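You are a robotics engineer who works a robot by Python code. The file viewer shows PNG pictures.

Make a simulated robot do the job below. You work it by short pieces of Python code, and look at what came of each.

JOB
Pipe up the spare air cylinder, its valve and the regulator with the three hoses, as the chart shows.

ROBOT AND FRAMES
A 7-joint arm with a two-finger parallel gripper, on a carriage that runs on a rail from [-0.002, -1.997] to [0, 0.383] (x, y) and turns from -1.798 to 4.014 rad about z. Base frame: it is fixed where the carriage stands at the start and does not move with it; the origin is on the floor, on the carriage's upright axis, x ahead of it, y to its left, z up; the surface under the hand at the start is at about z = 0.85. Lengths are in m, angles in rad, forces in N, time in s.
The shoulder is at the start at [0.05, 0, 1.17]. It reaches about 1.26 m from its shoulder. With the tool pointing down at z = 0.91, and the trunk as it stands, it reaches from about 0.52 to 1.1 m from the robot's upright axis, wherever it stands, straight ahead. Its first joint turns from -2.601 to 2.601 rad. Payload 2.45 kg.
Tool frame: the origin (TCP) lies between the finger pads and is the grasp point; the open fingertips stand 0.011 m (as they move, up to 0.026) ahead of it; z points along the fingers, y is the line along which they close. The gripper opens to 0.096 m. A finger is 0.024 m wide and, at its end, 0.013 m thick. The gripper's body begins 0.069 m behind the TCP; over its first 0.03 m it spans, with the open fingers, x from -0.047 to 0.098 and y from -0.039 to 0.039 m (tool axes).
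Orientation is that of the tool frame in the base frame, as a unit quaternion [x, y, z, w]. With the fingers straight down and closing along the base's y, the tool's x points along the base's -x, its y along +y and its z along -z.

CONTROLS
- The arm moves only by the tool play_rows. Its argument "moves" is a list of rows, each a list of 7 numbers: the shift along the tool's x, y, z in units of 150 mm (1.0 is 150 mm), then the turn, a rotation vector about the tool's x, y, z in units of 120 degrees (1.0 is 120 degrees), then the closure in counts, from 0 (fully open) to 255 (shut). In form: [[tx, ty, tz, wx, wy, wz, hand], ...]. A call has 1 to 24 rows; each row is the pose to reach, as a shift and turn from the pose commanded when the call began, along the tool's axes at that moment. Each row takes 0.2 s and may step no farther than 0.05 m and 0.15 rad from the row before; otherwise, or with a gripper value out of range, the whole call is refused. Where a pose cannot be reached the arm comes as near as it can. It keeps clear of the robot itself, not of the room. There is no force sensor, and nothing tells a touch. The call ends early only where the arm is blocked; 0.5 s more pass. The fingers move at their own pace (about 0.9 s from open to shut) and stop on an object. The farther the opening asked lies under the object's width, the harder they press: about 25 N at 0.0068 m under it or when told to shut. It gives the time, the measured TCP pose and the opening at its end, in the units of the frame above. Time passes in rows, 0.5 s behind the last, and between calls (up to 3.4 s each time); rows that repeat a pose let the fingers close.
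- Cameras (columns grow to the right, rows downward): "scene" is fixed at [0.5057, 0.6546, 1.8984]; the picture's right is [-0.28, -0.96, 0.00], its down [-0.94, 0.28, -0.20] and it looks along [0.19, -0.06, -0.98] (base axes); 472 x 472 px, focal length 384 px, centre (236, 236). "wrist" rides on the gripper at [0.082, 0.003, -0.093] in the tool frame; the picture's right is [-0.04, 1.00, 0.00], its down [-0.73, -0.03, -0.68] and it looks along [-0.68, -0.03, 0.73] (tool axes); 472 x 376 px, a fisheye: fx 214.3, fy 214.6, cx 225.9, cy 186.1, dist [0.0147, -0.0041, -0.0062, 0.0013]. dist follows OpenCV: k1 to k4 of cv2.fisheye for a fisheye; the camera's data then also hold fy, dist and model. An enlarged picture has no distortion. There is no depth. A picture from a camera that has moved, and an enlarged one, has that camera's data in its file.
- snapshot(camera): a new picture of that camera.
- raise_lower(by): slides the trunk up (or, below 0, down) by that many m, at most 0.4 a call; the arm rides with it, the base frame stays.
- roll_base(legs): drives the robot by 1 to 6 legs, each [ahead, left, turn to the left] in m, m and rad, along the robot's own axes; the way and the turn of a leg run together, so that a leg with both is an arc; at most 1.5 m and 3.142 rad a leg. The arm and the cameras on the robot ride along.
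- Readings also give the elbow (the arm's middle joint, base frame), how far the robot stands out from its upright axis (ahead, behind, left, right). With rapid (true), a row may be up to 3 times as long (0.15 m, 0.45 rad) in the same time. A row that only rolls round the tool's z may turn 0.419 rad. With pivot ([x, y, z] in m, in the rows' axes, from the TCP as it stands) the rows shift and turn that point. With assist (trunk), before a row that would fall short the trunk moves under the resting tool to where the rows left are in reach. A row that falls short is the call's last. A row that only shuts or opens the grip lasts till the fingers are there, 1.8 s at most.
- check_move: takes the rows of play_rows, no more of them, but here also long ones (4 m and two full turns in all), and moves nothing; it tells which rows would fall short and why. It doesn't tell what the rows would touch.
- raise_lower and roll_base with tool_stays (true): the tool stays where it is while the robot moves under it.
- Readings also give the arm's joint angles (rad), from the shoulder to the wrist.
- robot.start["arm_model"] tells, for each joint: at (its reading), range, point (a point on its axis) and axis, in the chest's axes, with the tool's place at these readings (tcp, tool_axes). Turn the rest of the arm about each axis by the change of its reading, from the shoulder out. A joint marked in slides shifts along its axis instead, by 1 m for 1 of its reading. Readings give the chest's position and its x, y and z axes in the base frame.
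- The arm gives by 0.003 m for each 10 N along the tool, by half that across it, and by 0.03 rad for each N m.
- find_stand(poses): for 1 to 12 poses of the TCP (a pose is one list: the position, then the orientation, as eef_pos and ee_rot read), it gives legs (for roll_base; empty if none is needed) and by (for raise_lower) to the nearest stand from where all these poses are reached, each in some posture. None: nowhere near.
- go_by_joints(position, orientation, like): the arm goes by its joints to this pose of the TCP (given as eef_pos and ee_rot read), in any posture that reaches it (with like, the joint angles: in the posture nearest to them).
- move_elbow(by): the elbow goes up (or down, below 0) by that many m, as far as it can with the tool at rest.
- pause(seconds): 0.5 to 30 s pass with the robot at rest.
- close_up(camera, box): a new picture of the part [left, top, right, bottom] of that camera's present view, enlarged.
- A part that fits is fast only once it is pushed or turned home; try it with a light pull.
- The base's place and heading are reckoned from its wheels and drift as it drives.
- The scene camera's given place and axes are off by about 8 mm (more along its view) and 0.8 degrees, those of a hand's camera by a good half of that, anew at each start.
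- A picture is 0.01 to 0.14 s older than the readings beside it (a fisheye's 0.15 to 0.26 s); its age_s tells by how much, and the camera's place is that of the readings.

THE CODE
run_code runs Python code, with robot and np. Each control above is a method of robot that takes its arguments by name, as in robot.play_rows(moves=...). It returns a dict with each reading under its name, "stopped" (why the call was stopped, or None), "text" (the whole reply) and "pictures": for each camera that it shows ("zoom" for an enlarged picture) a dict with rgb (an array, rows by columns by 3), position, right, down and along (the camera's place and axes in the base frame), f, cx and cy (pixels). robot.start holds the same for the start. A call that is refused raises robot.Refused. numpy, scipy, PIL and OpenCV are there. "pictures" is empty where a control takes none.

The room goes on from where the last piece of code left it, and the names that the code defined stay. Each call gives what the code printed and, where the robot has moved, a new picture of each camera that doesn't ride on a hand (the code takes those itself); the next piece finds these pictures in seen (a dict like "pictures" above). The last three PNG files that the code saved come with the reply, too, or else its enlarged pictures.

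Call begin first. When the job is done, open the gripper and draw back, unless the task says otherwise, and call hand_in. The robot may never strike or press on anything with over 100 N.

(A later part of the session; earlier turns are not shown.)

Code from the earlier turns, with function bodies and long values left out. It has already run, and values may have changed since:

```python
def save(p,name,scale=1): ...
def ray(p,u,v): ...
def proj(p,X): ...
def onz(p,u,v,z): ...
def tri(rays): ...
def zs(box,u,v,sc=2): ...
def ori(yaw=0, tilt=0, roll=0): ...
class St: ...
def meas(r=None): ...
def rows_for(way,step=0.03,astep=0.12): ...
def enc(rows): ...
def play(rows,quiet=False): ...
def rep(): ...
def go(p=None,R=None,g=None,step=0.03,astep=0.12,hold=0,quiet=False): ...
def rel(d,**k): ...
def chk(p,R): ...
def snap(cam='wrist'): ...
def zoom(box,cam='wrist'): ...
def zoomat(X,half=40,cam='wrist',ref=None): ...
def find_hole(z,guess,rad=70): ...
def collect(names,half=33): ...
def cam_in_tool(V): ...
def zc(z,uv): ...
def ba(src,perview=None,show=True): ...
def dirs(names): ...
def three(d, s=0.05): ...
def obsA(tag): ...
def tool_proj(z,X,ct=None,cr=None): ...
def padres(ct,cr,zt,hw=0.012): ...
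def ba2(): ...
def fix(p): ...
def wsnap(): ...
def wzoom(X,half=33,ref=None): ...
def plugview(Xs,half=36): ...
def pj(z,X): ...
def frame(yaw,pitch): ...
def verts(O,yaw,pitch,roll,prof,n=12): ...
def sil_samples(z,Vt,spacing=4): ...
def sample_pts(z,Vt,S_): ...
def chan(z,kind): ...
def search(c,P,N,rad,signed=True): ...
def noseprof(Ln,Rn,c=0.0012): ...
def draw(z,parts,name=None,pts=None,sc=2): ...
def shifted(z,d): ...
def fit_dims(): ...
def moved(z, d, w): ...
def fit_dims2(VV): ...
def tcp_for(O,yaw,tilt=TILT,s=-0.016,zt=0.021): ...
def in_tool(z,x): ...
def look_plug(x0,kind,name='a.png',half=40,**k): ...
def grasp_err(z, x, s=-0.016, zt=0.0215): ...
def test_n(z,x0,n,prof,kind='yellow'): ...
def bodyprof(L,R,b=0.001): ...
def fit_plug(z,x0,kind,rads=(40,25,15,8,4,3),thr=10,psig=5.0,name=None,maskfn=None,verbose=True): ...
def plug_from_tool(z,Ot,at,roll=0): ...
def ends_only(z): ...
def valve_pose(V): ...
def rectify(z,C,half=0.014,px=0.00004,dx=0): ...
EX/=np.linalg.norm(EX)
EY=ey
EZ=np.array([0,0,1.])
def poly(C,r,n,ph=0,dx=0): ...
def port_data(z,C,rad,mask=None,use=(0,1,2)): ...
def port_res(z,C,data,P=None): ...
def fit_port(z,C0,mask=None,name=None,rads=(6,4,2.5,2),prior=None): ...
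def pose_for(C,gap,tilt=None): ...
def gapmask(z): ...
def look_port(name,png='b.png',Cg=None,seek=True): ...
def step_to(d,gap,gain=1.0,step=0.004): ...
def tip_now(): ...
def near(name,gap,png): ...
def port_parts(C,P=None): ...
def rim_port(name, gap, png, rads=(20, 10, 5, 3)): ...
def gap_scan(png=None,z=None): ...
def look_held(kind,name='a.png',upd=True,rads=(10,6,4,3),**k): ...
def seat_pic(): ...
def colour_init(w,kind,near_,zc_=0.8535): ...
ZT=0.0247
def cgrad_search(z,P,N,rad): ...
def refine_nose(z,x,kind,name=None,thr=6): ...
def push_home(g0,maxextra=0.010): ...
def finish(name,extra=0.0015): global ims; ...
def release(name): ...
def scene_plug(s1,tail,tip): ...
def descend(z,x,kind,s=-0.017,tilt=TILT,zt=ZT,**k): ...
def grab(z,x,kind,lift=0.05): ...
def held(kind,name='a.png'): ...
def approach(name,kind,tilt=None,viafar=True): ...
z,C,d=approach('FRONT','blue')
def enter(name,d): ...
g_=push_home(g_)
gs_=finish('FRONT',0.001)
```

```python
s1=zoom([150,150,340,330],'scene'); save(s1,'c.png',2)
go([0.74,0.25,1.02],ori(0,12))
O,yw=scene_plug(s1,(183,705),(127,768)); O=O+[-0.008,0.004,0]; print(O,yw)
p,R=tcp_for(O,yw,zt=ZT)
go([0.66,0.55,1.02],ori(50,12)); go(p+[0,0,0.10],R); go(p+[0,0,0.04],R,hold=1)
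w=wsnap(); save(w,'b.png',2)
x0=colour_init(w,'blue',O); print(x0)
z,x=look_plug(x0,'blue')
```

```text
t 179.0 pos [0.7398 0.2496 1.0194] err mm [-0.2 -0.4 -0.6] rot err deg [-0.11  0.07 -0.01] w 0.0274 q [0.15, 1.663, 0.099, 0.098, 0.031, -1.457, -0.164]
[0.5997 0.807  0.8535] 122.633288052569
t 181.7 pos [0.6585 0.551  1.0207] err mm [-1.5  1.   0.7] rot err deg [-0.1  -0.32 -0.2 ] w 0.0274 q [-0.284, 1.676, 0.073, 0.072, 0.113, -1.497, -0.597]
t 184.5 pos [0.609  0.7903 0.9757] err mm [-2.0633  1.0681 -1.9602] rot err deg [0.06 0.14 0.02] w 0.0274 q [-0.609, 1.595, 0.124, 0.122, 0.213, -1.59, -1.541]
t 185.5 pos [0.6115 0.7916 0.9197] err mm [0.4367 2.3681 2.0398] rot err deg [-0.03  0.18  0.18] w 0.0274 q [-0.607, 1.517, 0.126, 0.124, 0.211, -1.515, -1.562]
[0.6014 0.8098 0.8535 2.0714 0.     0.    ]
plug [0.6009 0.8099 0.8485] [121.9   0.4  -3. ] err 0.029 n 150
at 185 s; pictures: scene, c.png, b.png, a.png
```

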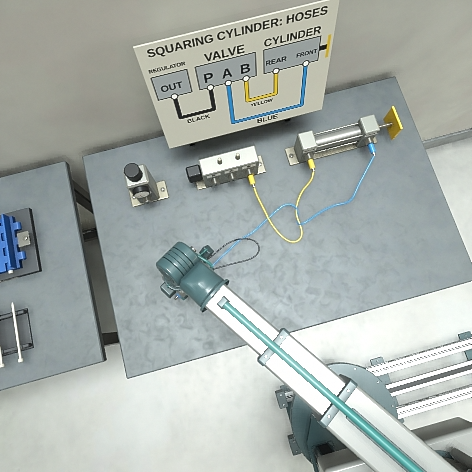

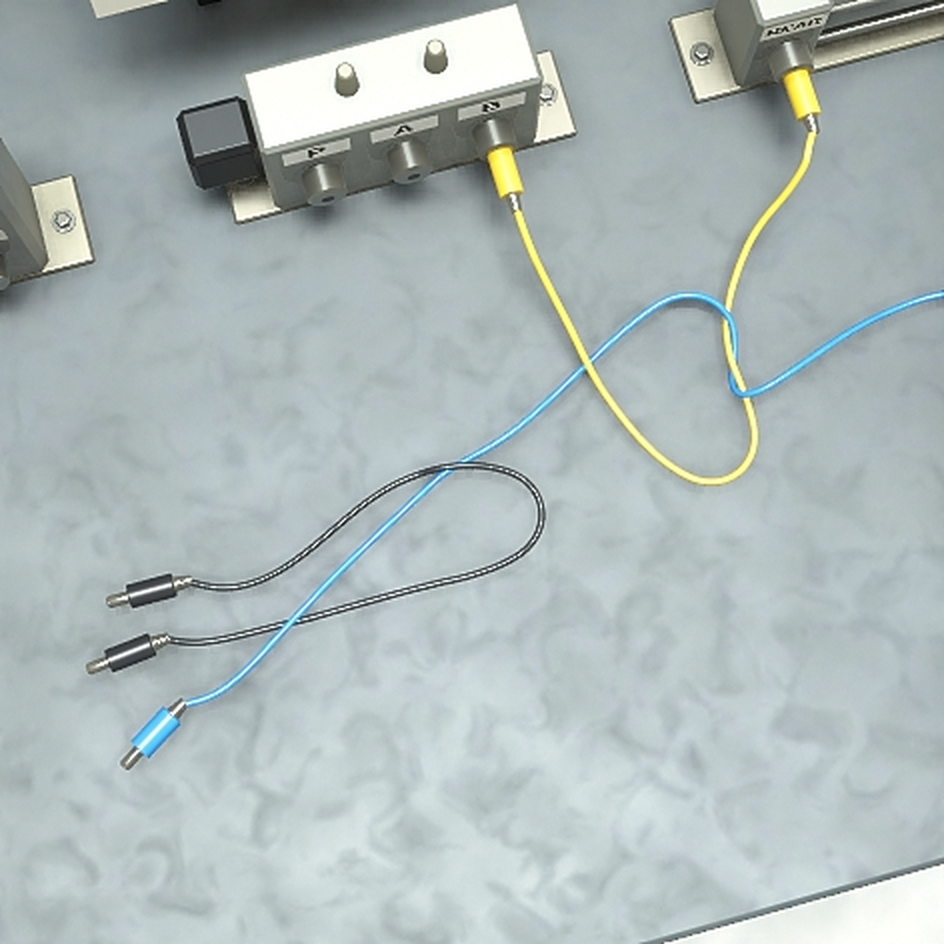

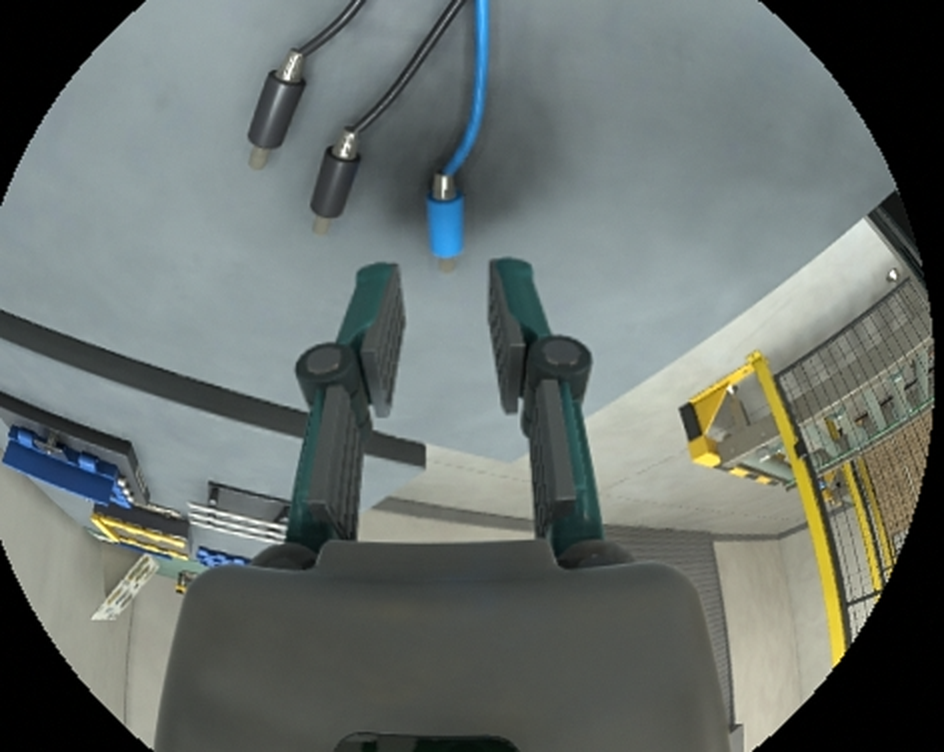

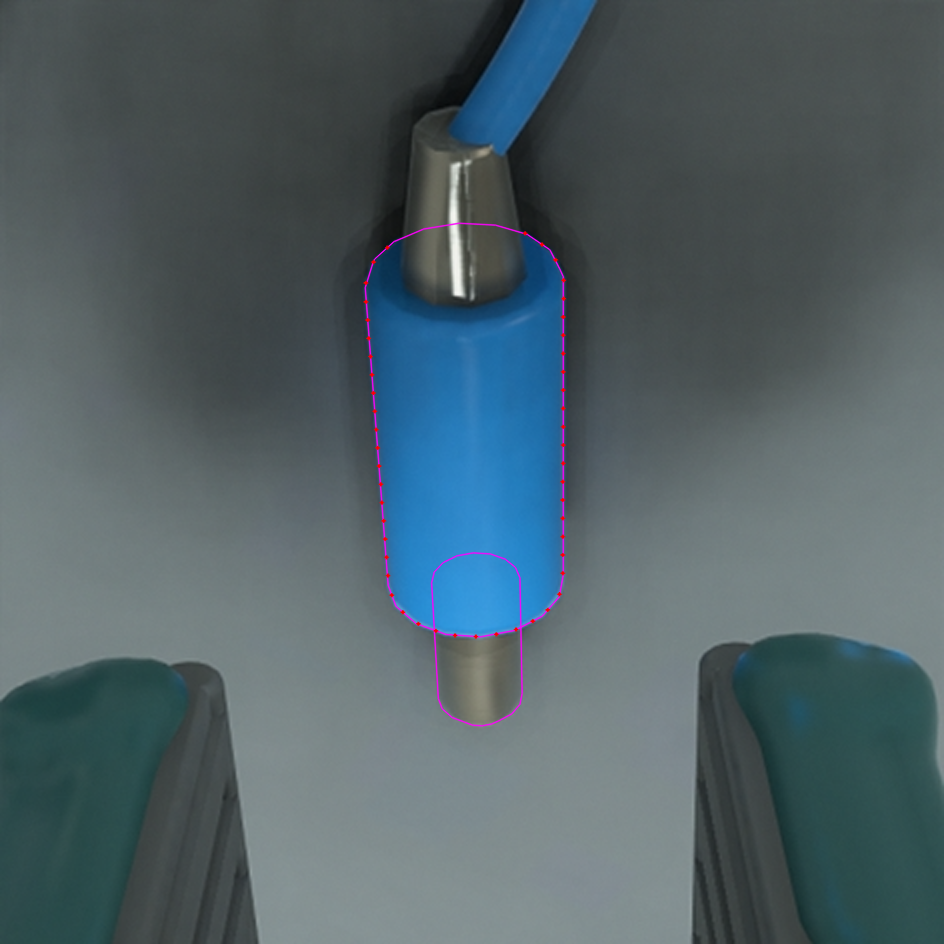

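```python
z,x=descend(z,x,'blue')
e=grasp_err(z,x,-0.017,ZT)
if -0.0015<e[2] and np.linalg.norm(e[:2])<0.003:
    z,x=grab(z,x,'blue'); save(wsnap(),'b.png',2)
```

```text
t 186.7 pos [0.6104 0.7915 0.8812] err mm [-0.8735  2.4352 -1.6218] rot err deg [0.06 0.05 0.01] w 0.0274 q [-0.607, 1.463, 0.126, 0.124, 0.213, -1.459, -1.557]
plug [0.6001 0.81   0.8528] [121.7  -0.4  -2.4] err 0.03 n 179
to go [ 1.7  0.2 -4.2]
t 187.3 pos [0.6133 0.7901 0.8834] err mm [0.3532 0.7991 0.7997] rot err deg [0.06 0.05 0.13] w 0.0274 q [-0.607, 1.464, 0.126, 0.126, 0.211, -1.461, -1.559]
plug [0.6018 0.8094 0.8554] [121.9  -0.2  -2.3] err 0.029 n 180
to go [ 0.5  0.6 -3.8]
t 188.0 pos [0.6142 0.7915 0.8799] err mm [0.7063 1.6312 0.5723] rot err deg [0.12 0.15 0.13] w 0.0274 q [-0.607, 1.459, 0.127, 0.126, 0.213, -1.456, -1.559]
plug [0.6002 0.8096 0.8531] [121.9  -0.1  20. ] err 0.031 n 180
to go [-1.2 -0.6 -2.3]
t 188.6 pos [0.6133 0.7909 0.8777] err mm [1.027  1.6637 0.4018] rot err deg [0.06 0.05 0.13] w 0.0274 q [-0.607, 1.457, 0.127, 0.126, 0.211, -1.454, -1.559]
plug [0.6003 0.81   0.8535] [121.8  -0.2  20.1] err 0.029 n 178
to go [-0.9  0.3 -0.2]
[array([-0.0173,  0.0005,  0.0286]), array([-0.9774, -0.0026,  0.2115])]
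t 189.6 pos [0.6133 0.7909 0.8777] err mm [1.027  1.6637 0.4018] rot err deg [0.06 0.05 0.13] w 0.014 q [-0.607, 1.457, 0.127, 0.126, 0.211, -1.454, -1.559]
t 191.1 pos [0.6122 0.7893 0.9264] err mm [-0.073   0.0637 -0.8982] rot err deg [0.06 0.05 0.13] w 0.014 q [-0.607, 1.525, 0.124, 0.124, 0.211, -1.52, -1.546]
plug [0.6004 0.8101 0.901 ] [121.4   2.   18.2] err 0.1 n 76
in tool mm [-18.08  -0.39  29.67] tip [-30.88  -0.5   31.94] tilt 10.07 side -0.49
with nose: in tool mm [-16.65  -0.31  28.23] tip [-29.31  -0.44  31.18] tilt 13.1 side -0.57 err 0.169
at 191 s; pictures: scene, a.png, b.png
```

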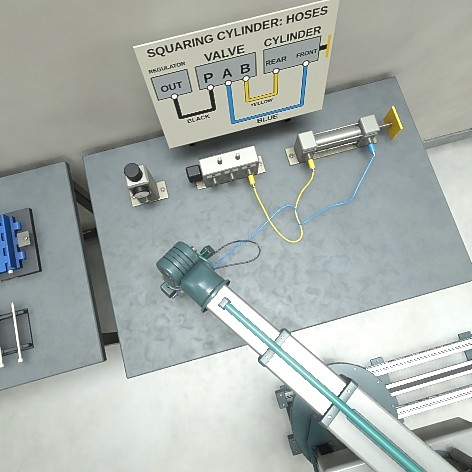

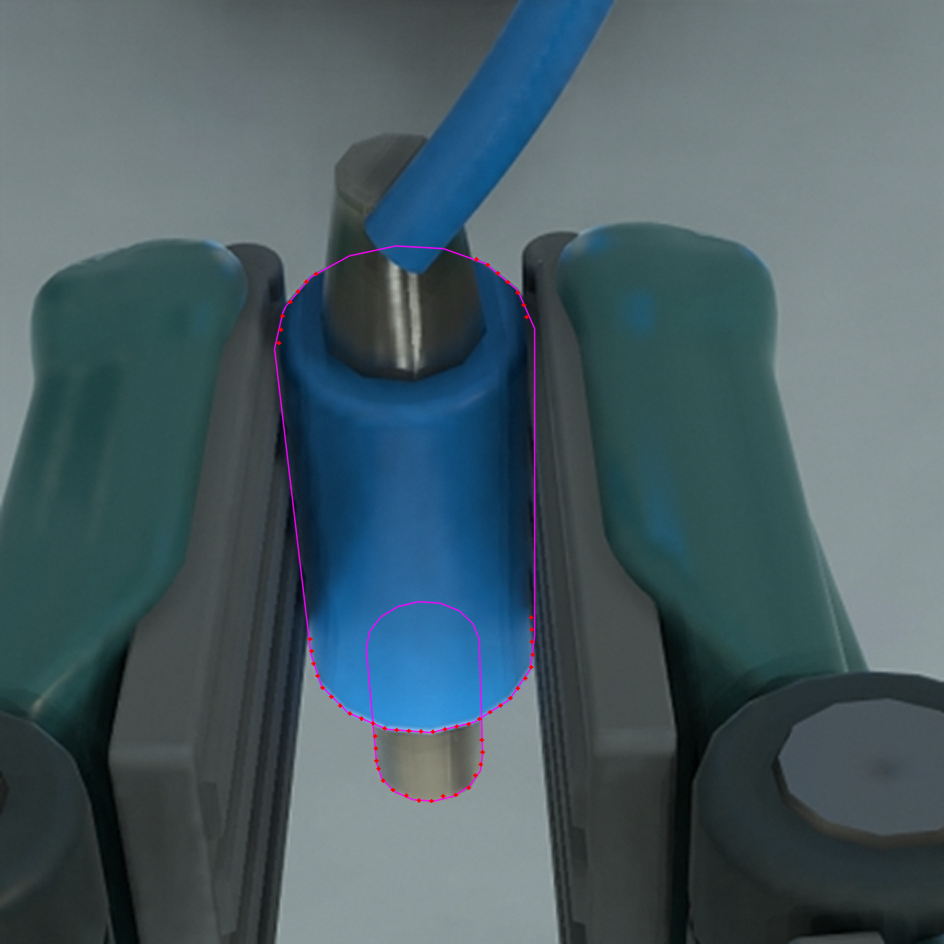

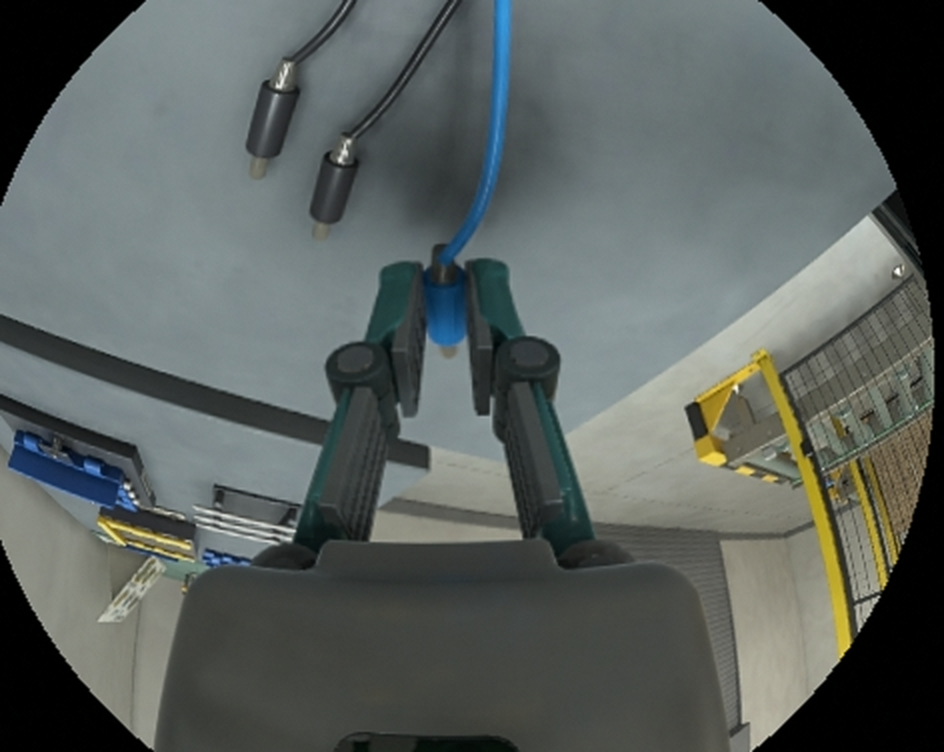

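```python
go([0.66,0.76,0.945],ori(90,12),step=0.015,astep=0.08)
go([0.73,0.69,0.945],ori(45,12),step=0.015,astep=0.08,hold=1)
save(wsnap(),'a.png',2)
go([0.765,0.60,0.935],ori(5,12),step=0.015,astep=0.08,hold=1)
save(wsnap(),'b.png',2)
```

```text
t 192.9 pos [0.662  0.7616 0.9447] err mm [ 2.   1.6 -0.3] rot err deg [-0.07 -0.11  0.23] w 0.014 q [-0.546, 1.552, 0.126, 0.124, 0.182, -1.445, -1.054]
t 195.4 pos [0.7285 0.6911 0.9448] err mm [-1.5  1.1 -0.2] rot err deg [-0.16 -0.25  0.16] w 0.014 q [-0.452, 1.553, 0.127, 0.126, 0.068, -1.354, -0.358]
t 197.7 pos [0.7652 0.6028 0.936 ] err mm [0.2 2.8 1. ] rot err deg [-0.18 -0.19  0.05] w 0.014 q [-0.361, 1.538, 0.127, 0.126, -0.059, -1.333, 0.267]
at 198 s; pictures: scene, a.png, b.png
```

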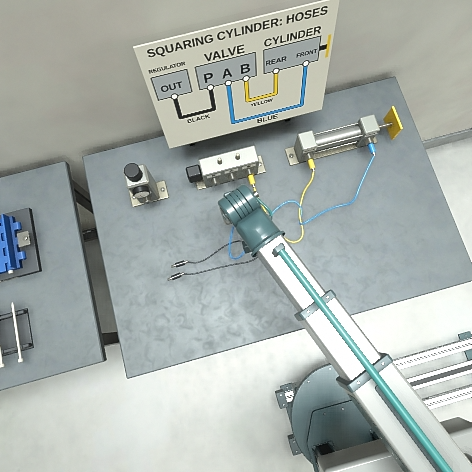

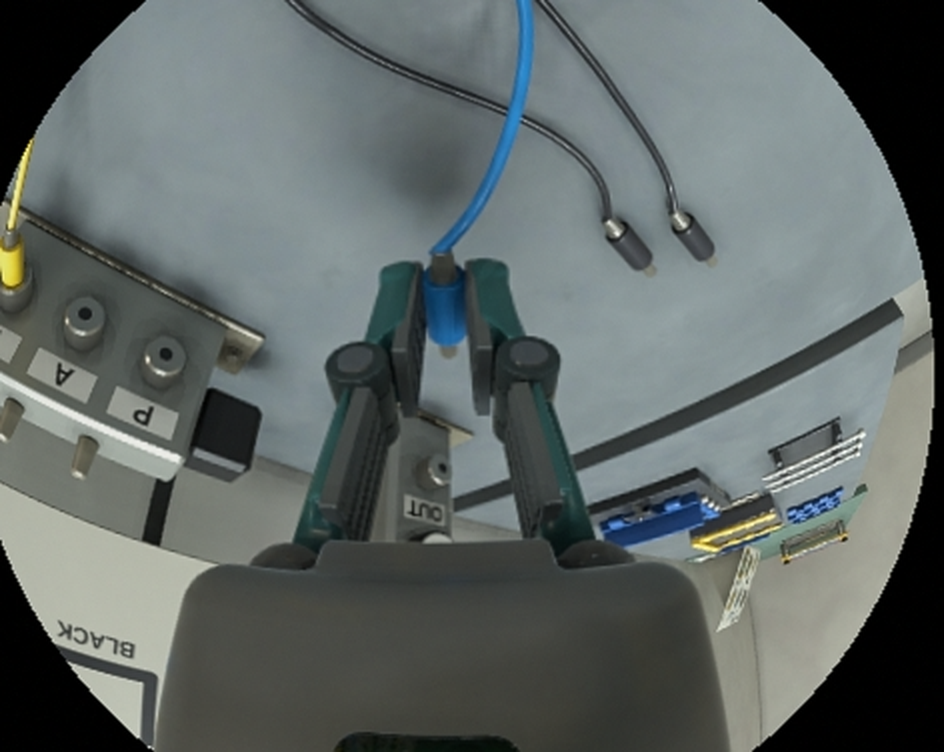

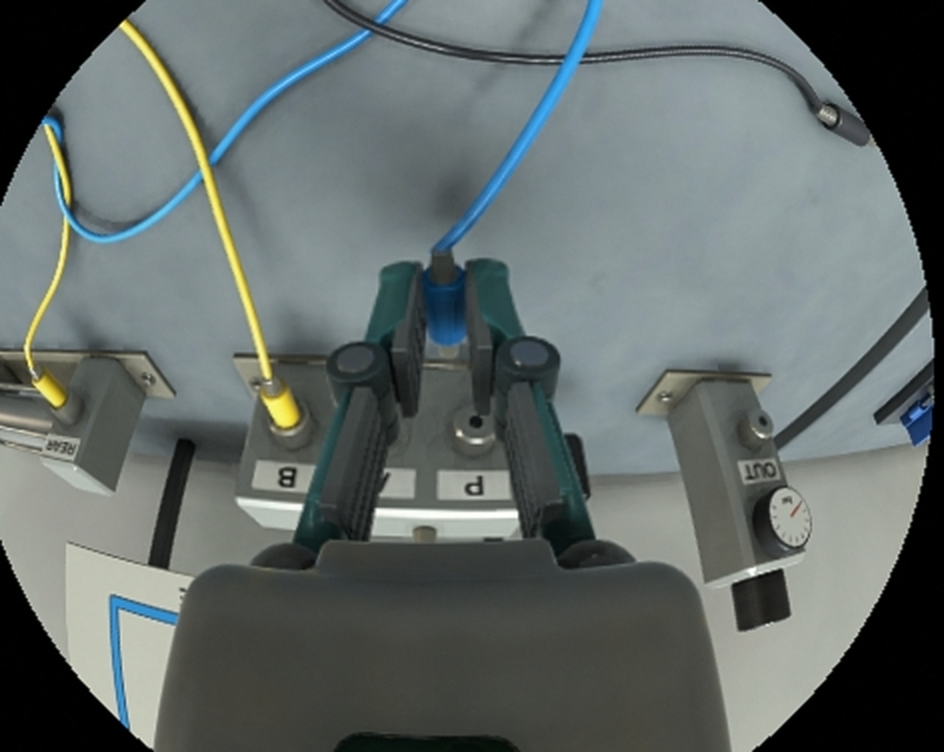

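```python
z,C,d=approach('A','blue'); save(wsnap(),'c.png',2)
```

```text
t 198.9 pos [0.7899 0.579  0.9258] err mm [0.7583 1.9772 1.1028] rot err deg [-0.08 -0.13 -0.01] w 0.014 q [-0.326, 1.525, 0.134, 0.134, -0.073, -1.318, 0.328]
t 200.0 pos [0.8071 0.5792 0.9252] err mm [-0.0414  2.2852  0.5028] rot err deg [-0.08 -0.02 -0.01] w 0.014 q [-0.318, 1.525, 0.143, 0.141, -0.07, -1.318, 0.323]
plug [0.8305 0.5789 0.8997] [-0.4  2.  18.1] err 0.129 n 78
in tool mm [-17.8   -0.27  29.41] tip [-30.59  -0.27  31.77] tilt 10.49 side 0.01
with nose: in tool mm [-16.92  -0.21  28.53] tip [-29.62  -0.2   31.32] tilt 12.39 side 0.06 err 0.126
port [0.8702 0.5769 0.9013] fit 0.25 [90, 107, 79] hole - tip mm [27.76 -1.87  0.89] plug yaw,pitch [-0.31  0.06]
port [0.87   0.5763 0.9016] fit 0.261 [97, 113, 73] hole - tip mm [15.1   0.32  0.74] plug yaw,pitch [-0.29  0.05]
port [0.8694 0.5771 0.9022] fit 0.278 [99, 111, 74] hole - tip mm [9.87 0.4  0.84] plug yaw,pitch [-0.38  0.05]
at 202 s; pictures: scene, a.png, b.png, c.png
```

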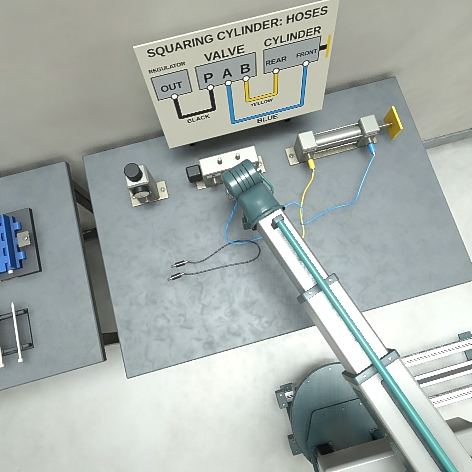

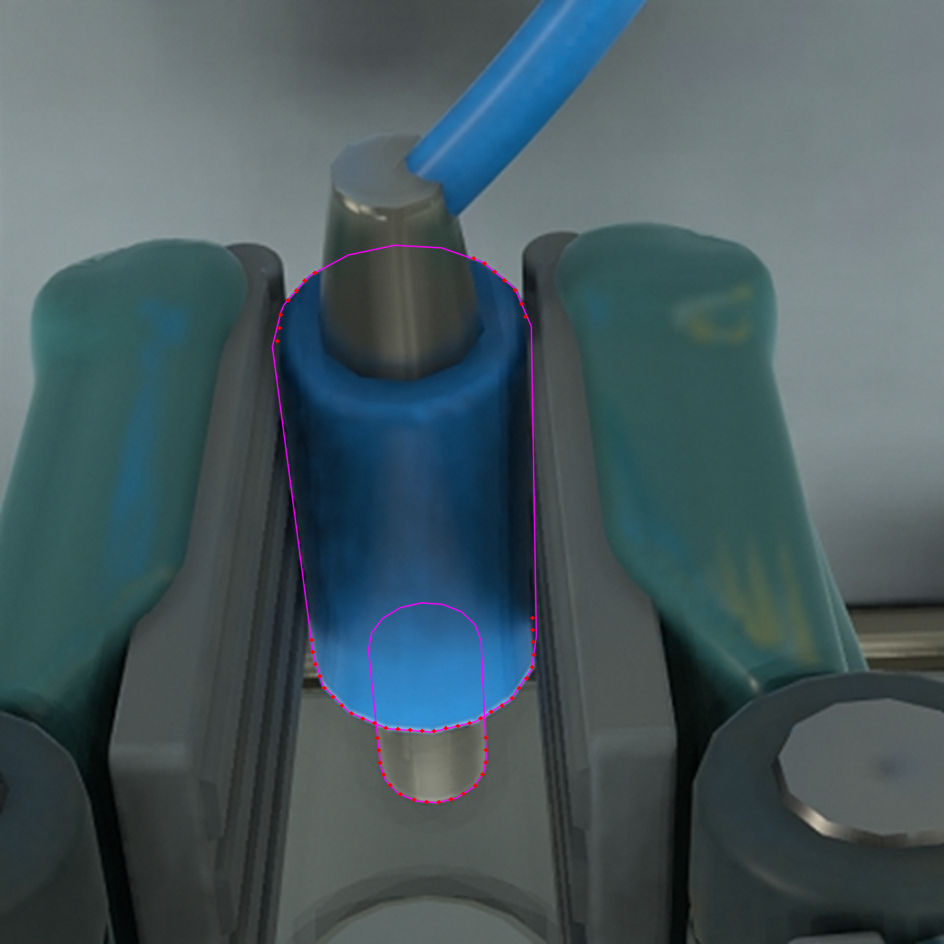

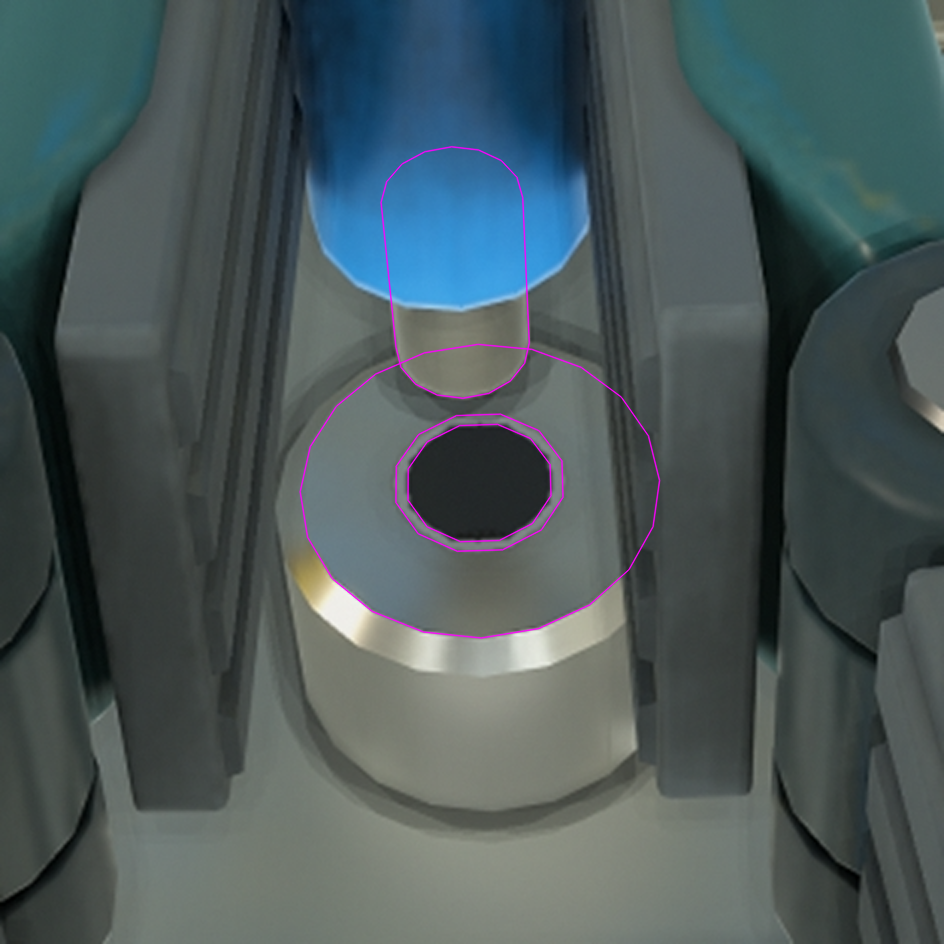

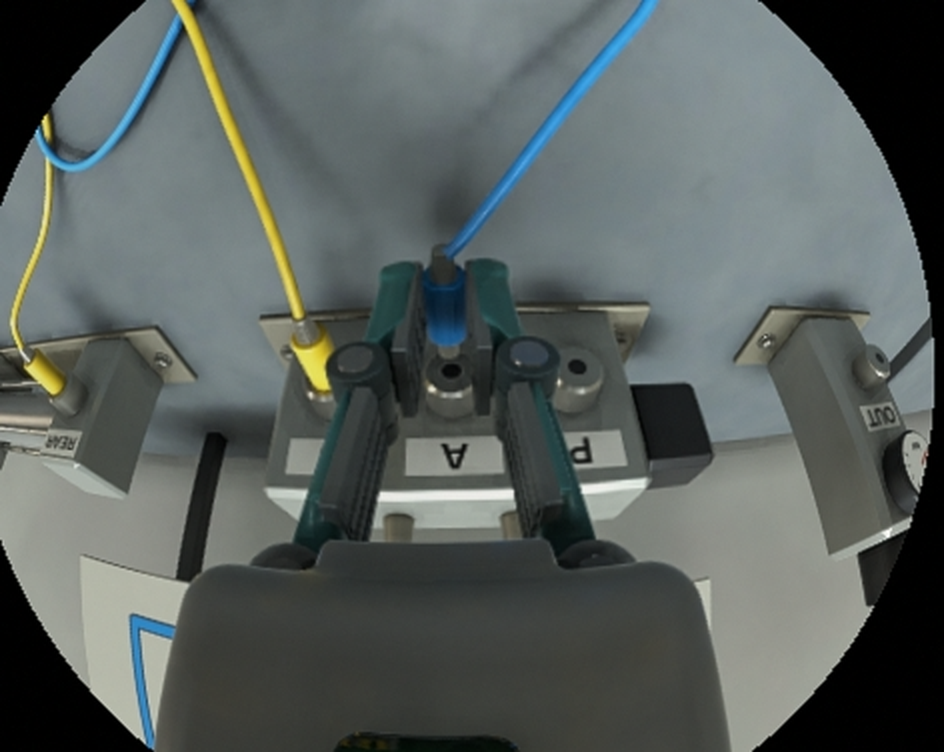

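```python
g_=enter('A',d)
```

```text
port [0.8695 0.5756 0.9013] fit 0.265 [56, 73, 78] hole - tip mm [ 3.58 -1.01 -0.76] plug yaw,pitch [-0.31  0.08]
t 203.3 pos [0.8303 0.5768 0.9254] err mm [-0.9384  1.9924 -0.6734] rot err deg [-0.08 -0.02 -0.01] w 0.014 q [-0.305, 1.529, 0.154, 0.154, -0.068, -1.319, 0.309]
port [0.8677 0.5756 0.9011] fit 0.266 [53, 60, 75] hole - tip mm [ 1.12 -0.55  0.04] plug yaw,pitch [-0.3   0.06]
t 204.2 pos [0.8366 0.5768 0.9255] err mm [-0.0561  2.357  -0.2383] rot err deg [0.14 0.1  0.13] w 0.014 q [-0.302, 1.529, 0.157, 0.155, -0.063, -1.321, 0.302]
gap body-face mm 12.2 score 7.6 5.8
at 204 s; pictures: scene, a.png, b.png
```

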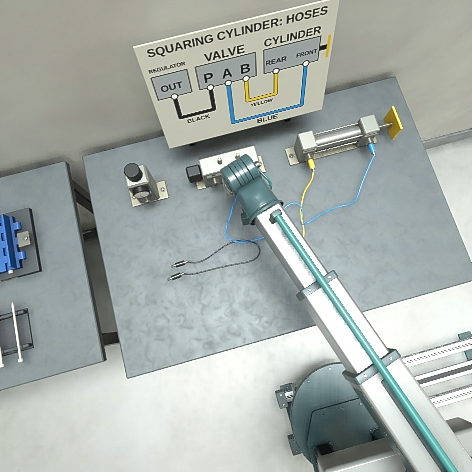

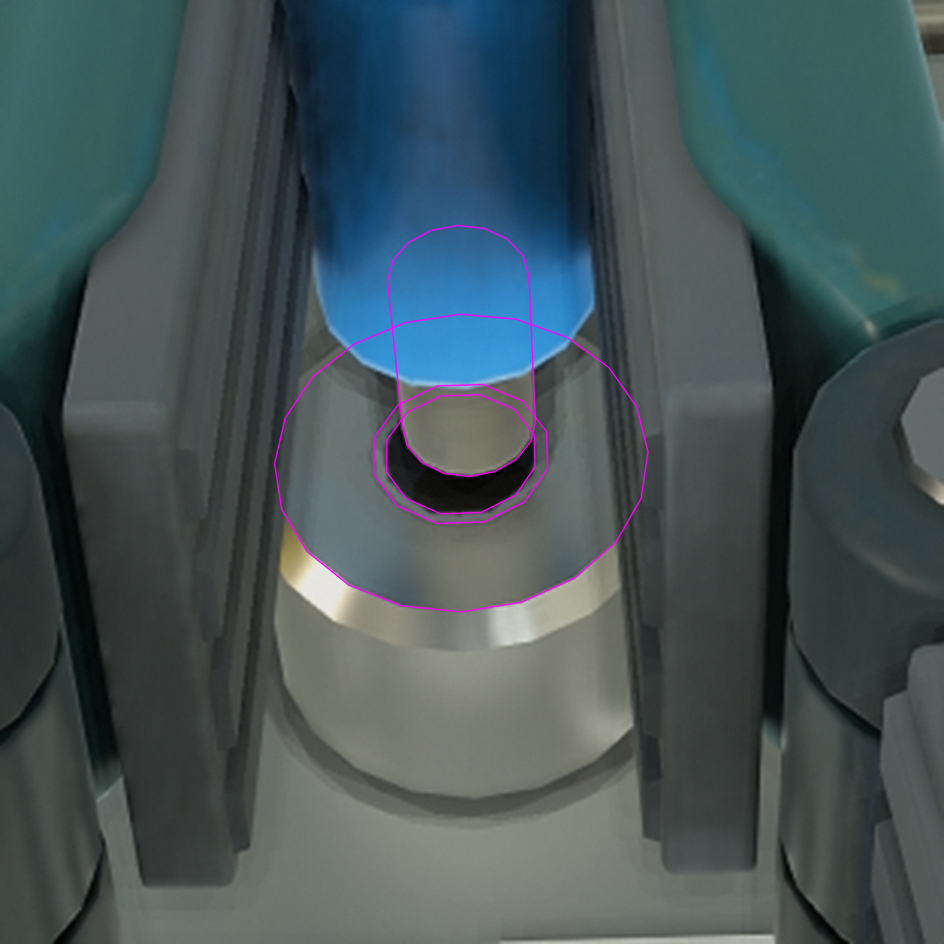

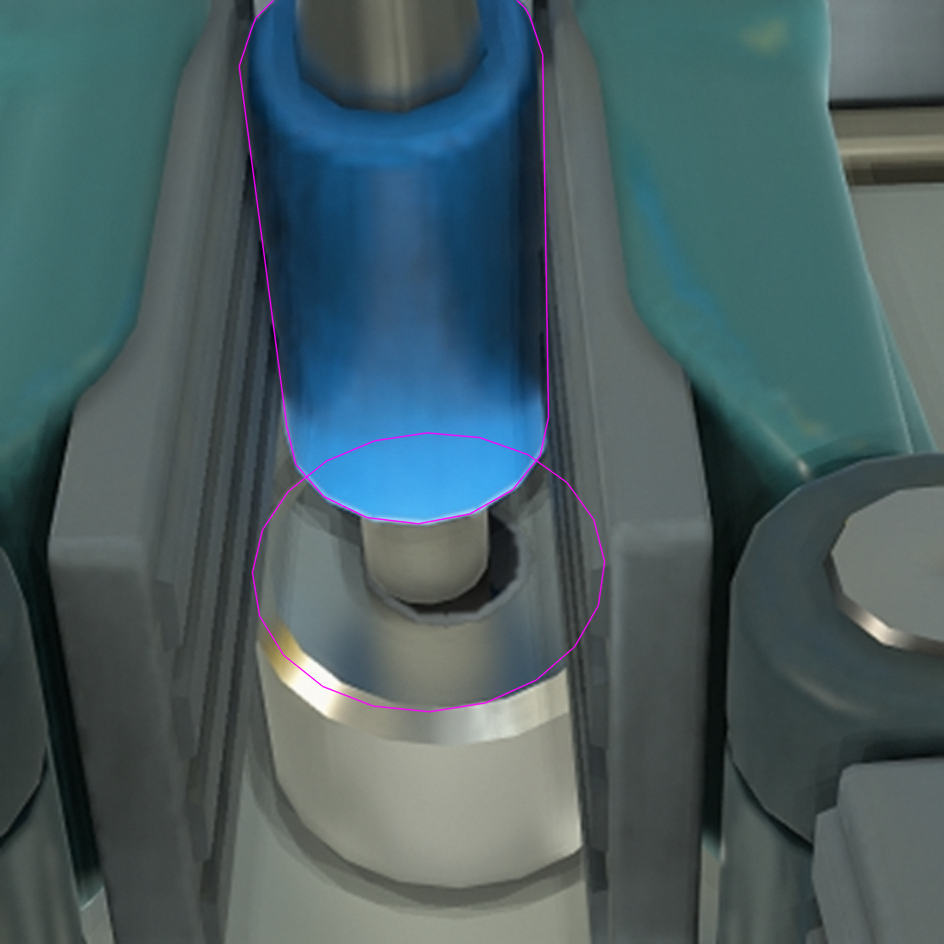

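```python
rel(EY*0.0012-EX*0.0005,hold=1); g_=gap_scan('a.png')
z,C,d=near('A',0.0,'b.png')
```

```text
t 204.6 pos [0.8367 0.577  0.9255] err mm [ 0.5367  1.3541 -0.2383] rot err deg [ 0.02 -0.02  0.12] w 0.014 q [-0.304, 1.529, 0.157, 0.155, -0.065, -1.321, 0.304]
gap body-face mm 10.3 score 9.5 10.5
port [0.8619 0.5768 0.909 ] fit 0.091 [0, 1, 62] hole - tip mm [-10.1    0.37   7.6 ] plug yaw,pitch [-0.25  0.02]
at 205 s; pictures: scene, a.png, b.png
```

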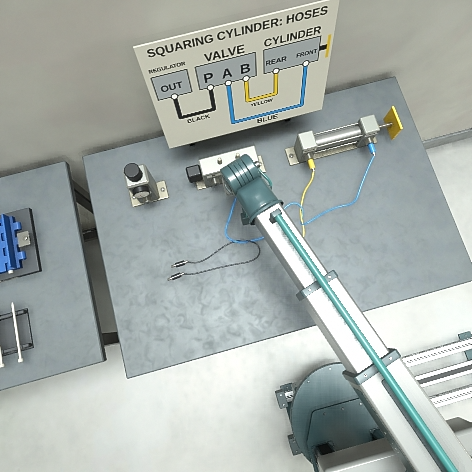

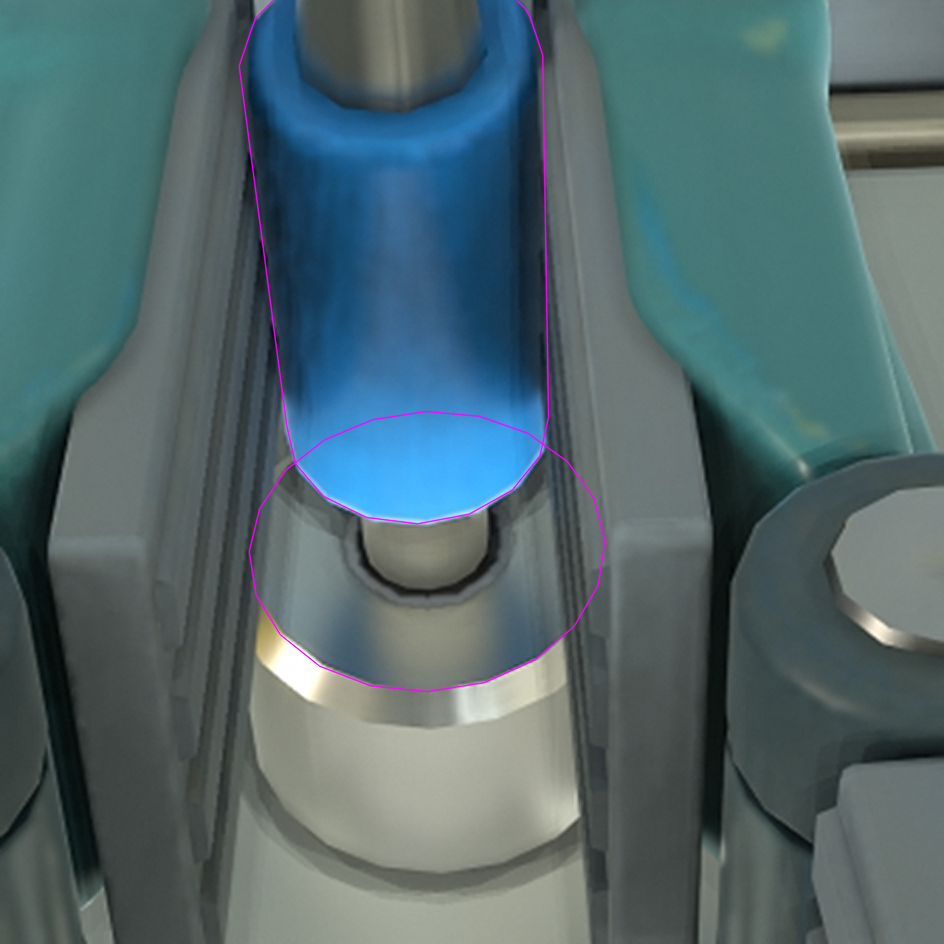

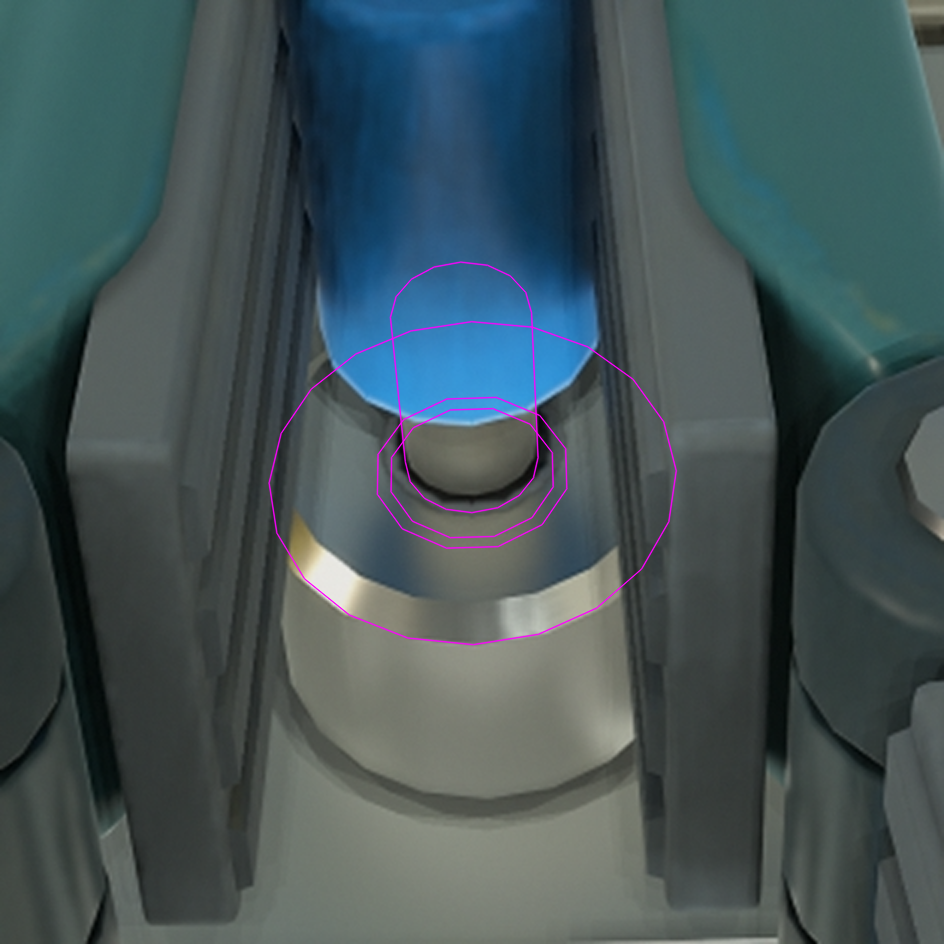

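```python
ims=[]; g_=push_home(g_)
if g_<0.0007:
    gs_=finish('A',0.001)
    if max(gs_)<0.0007: release('A')
```

```text
t 205.5 pos [0.8393 0.5767 0.9264] err mm [-0.8632  1.0781  0.6617] rot err deg [-0.08  0.21 -0.01] w 0.014 q [-0.304, 1.529, 0.159, 0.157, -0.065, -1.325, 0.305]
gap body-face mm 8.5 score 10.8 10.4
t 206.2 pos [0.8418 0.5786 0.9262] err mm [-2.3631  3.0021  0.4617] rot err deg [-0.07  0.57 -0.01] w 0.014 q [-0.302, 1.529, 0.161, 0.159, -0.063, -1.33, 0.302]
gap body-face mm 6.0 score 12.0 8.6
t 207.1 pos [0.8451 0.5778 0.9261] err mm [-3.0631  2.2261  0.3617] rot err deg [-0.07  0.57 -0.01] w 0.014 q [-0.3, 1.529, 0.162, 0.161, -0.063, -1.33, 0.3]
gap body-face mm 3.1 score 12.0 10.6
t 207.8 pos [0.8468 0.5774 0.9262] err mm [-5.363   1.8501  0.4617] rot err deg [-0.07  0.68 -0.01] w 0.014 q [-0.3, 1.529, 0.162, 0.162, -0.061, -1.332, 0.3]
gap body-face mm -0.3 score 12.0 11.6
t 208.3 pos [0.8468 0.5774 0.9263] err mm [-6.363   1.8561  0.5617] rot err deg [-0.07  0.79 -0.01] w 0.014 q [-0.298, 1.529, 0.164, 0.162, -0.061, -1.337, 0.3]
gap body-face mm -0.4 score 12.0 11.8
t 209.4 pos [0.8465 0.5773 0.926 ] err mm [2.7109 1.6998 0.2617] rot err deg [-0.08 -0.02 -0.01] w 0.014 q [-0.3, 1.529, 0.161, 0.161, -0.063, -1.321, 0.3]
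gap body-face mm -0.3 score 12.0 11.6
light pull moved it by mm 0.1
t 210.1 pos [0.8466 0.5774 0.9261] err mm [-3.189   1.8358  0.3617] rot err deg [0.03 0.33 0.12] w 0.014 q [-0.3, 1.529, 0.162, 0.161, -0.063, -1.326, 0.3]
gap body-face mm -0.1 score 12.0 11.7
t 213.8 pos [0.8216 0.5772 0.9765] err mm [-0.1891  1.6238  0.7617] rot err deg [-0.19 -0.24 -0.02] w 0.028 q [-0.311, 1.593, 0.148, 0.148, -0.07, -1.384, 0.307]
at 214 s; pictures: scene, c.png, a.png, b.png
```

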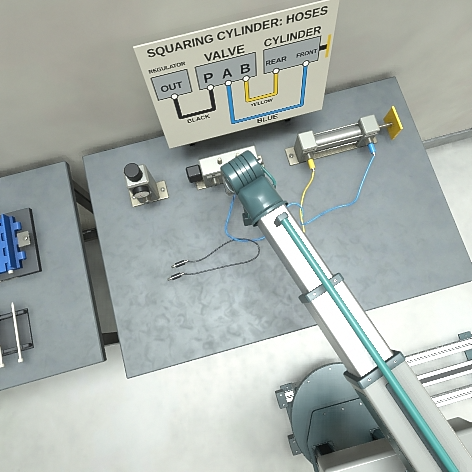

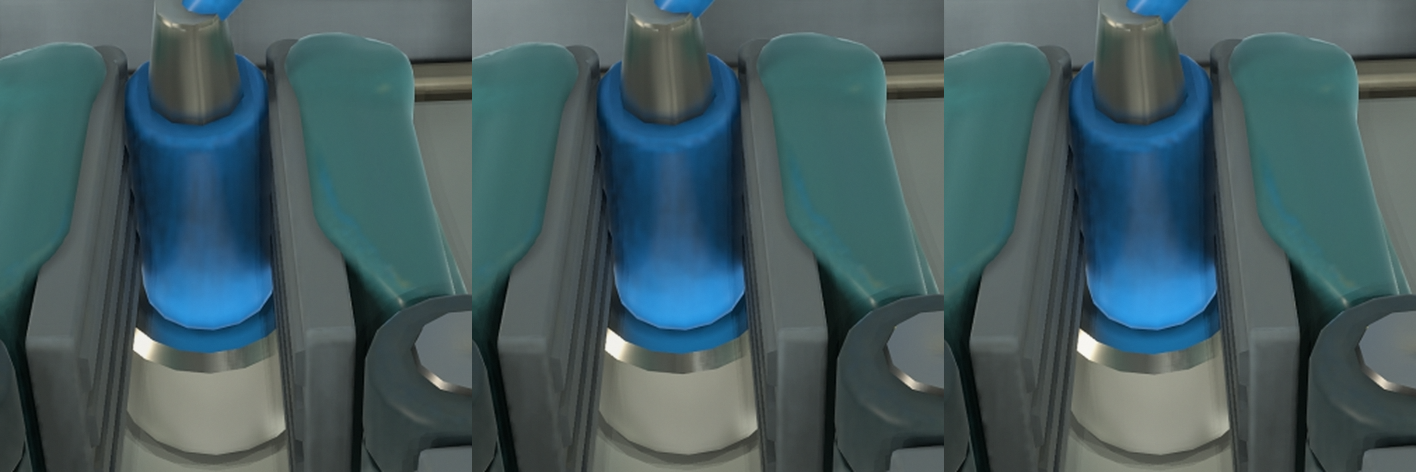

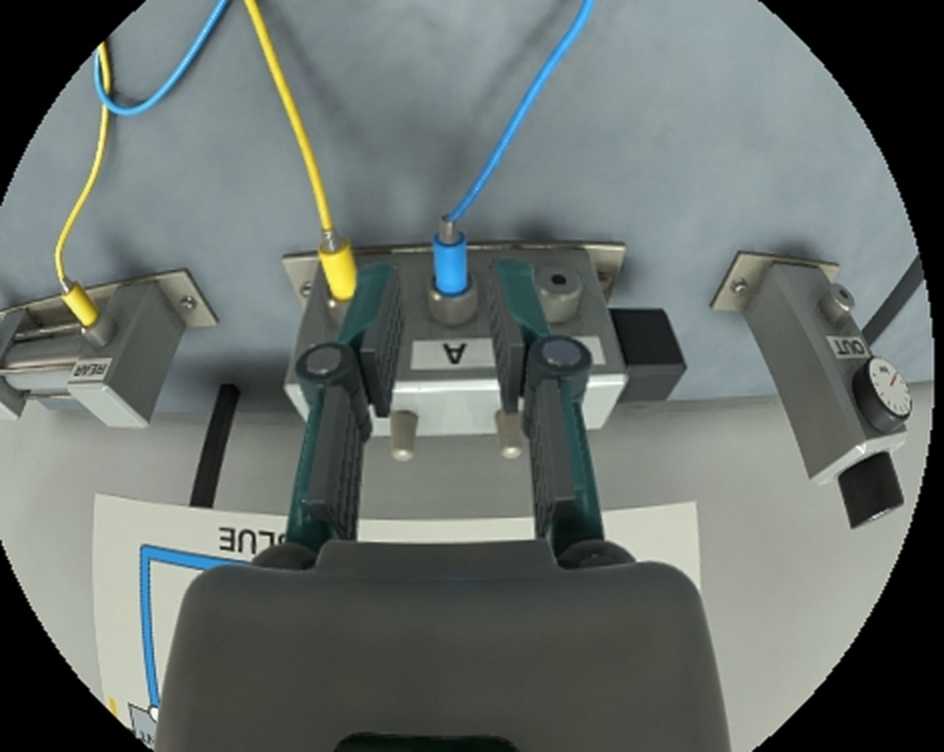

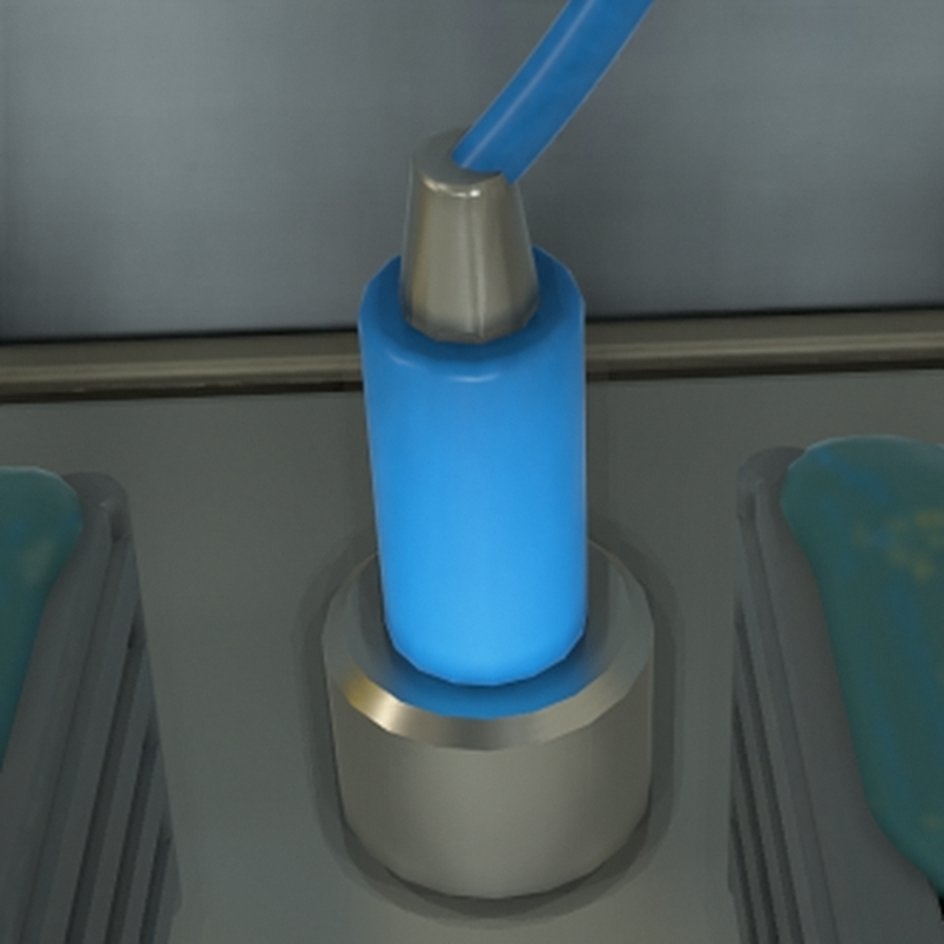

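```python
rv=[]
go([0.78,0.62,0.99],ori(0,12))
go([0.80,0.715,0.97],ori(65,35),hold=1)
w=wsnap(); rv.append(w); save(w,'a.png',2)
go([0.76,0.80,0.97],ori(0,25),hold=1)
w=wsnap(); rv.append(w); save(w,'b.png',2)
z=wzoom([0.868,0.825,0.901],33,w); h=find_hole(z,pj(z,[0.868,0.825,0.901])[0],150); print(h)
o,dd=ray(z,*h[0]); C0=o+dd*(0.868-o[0])/dd[0]; print(C0); print(fit_port(z,C0,name='c.png'))
```

```text
t 215.0 pos [0.7797 0.6213 0.9922] err mm [-0.3  1.3  2.2] rot err deg [-0.    0.29 -0.  ] w 0.028 q [-0.384, 1.614, 0.138, 0.138, -0.075, -1.422, 0.372]
t 217.7 pos [0.8022 0.7166 0.9699] err mm [ 2.2  1.6 -0.1] rot err deg [ 0.02 -0.18  0.03] w 0.028 q [-0.354, 1.541, 0.141, 0.14, 0.469, -1.127, -0.908]
t 220.2 pos [0.7612 0.8026 0.9728] err mm [1.2 2.6 2.8] rot err deg [-0.09 -0.29 -0.14] w 0.028 q [-0.639, 1.567, 0.152, 0.15, -0.271, -1.216, 0.674]
(array([201.6449, 253.318 ]), array([20.0654, 21.7472]))
[0.868  0.8203 0.9026]
(array([0.8723, 0.8211, 0.9002]), np.float64(0.32293166715011357), [49, 67, 41])
at 220 s; pictures: scene, a.png, b.png, c.png
```

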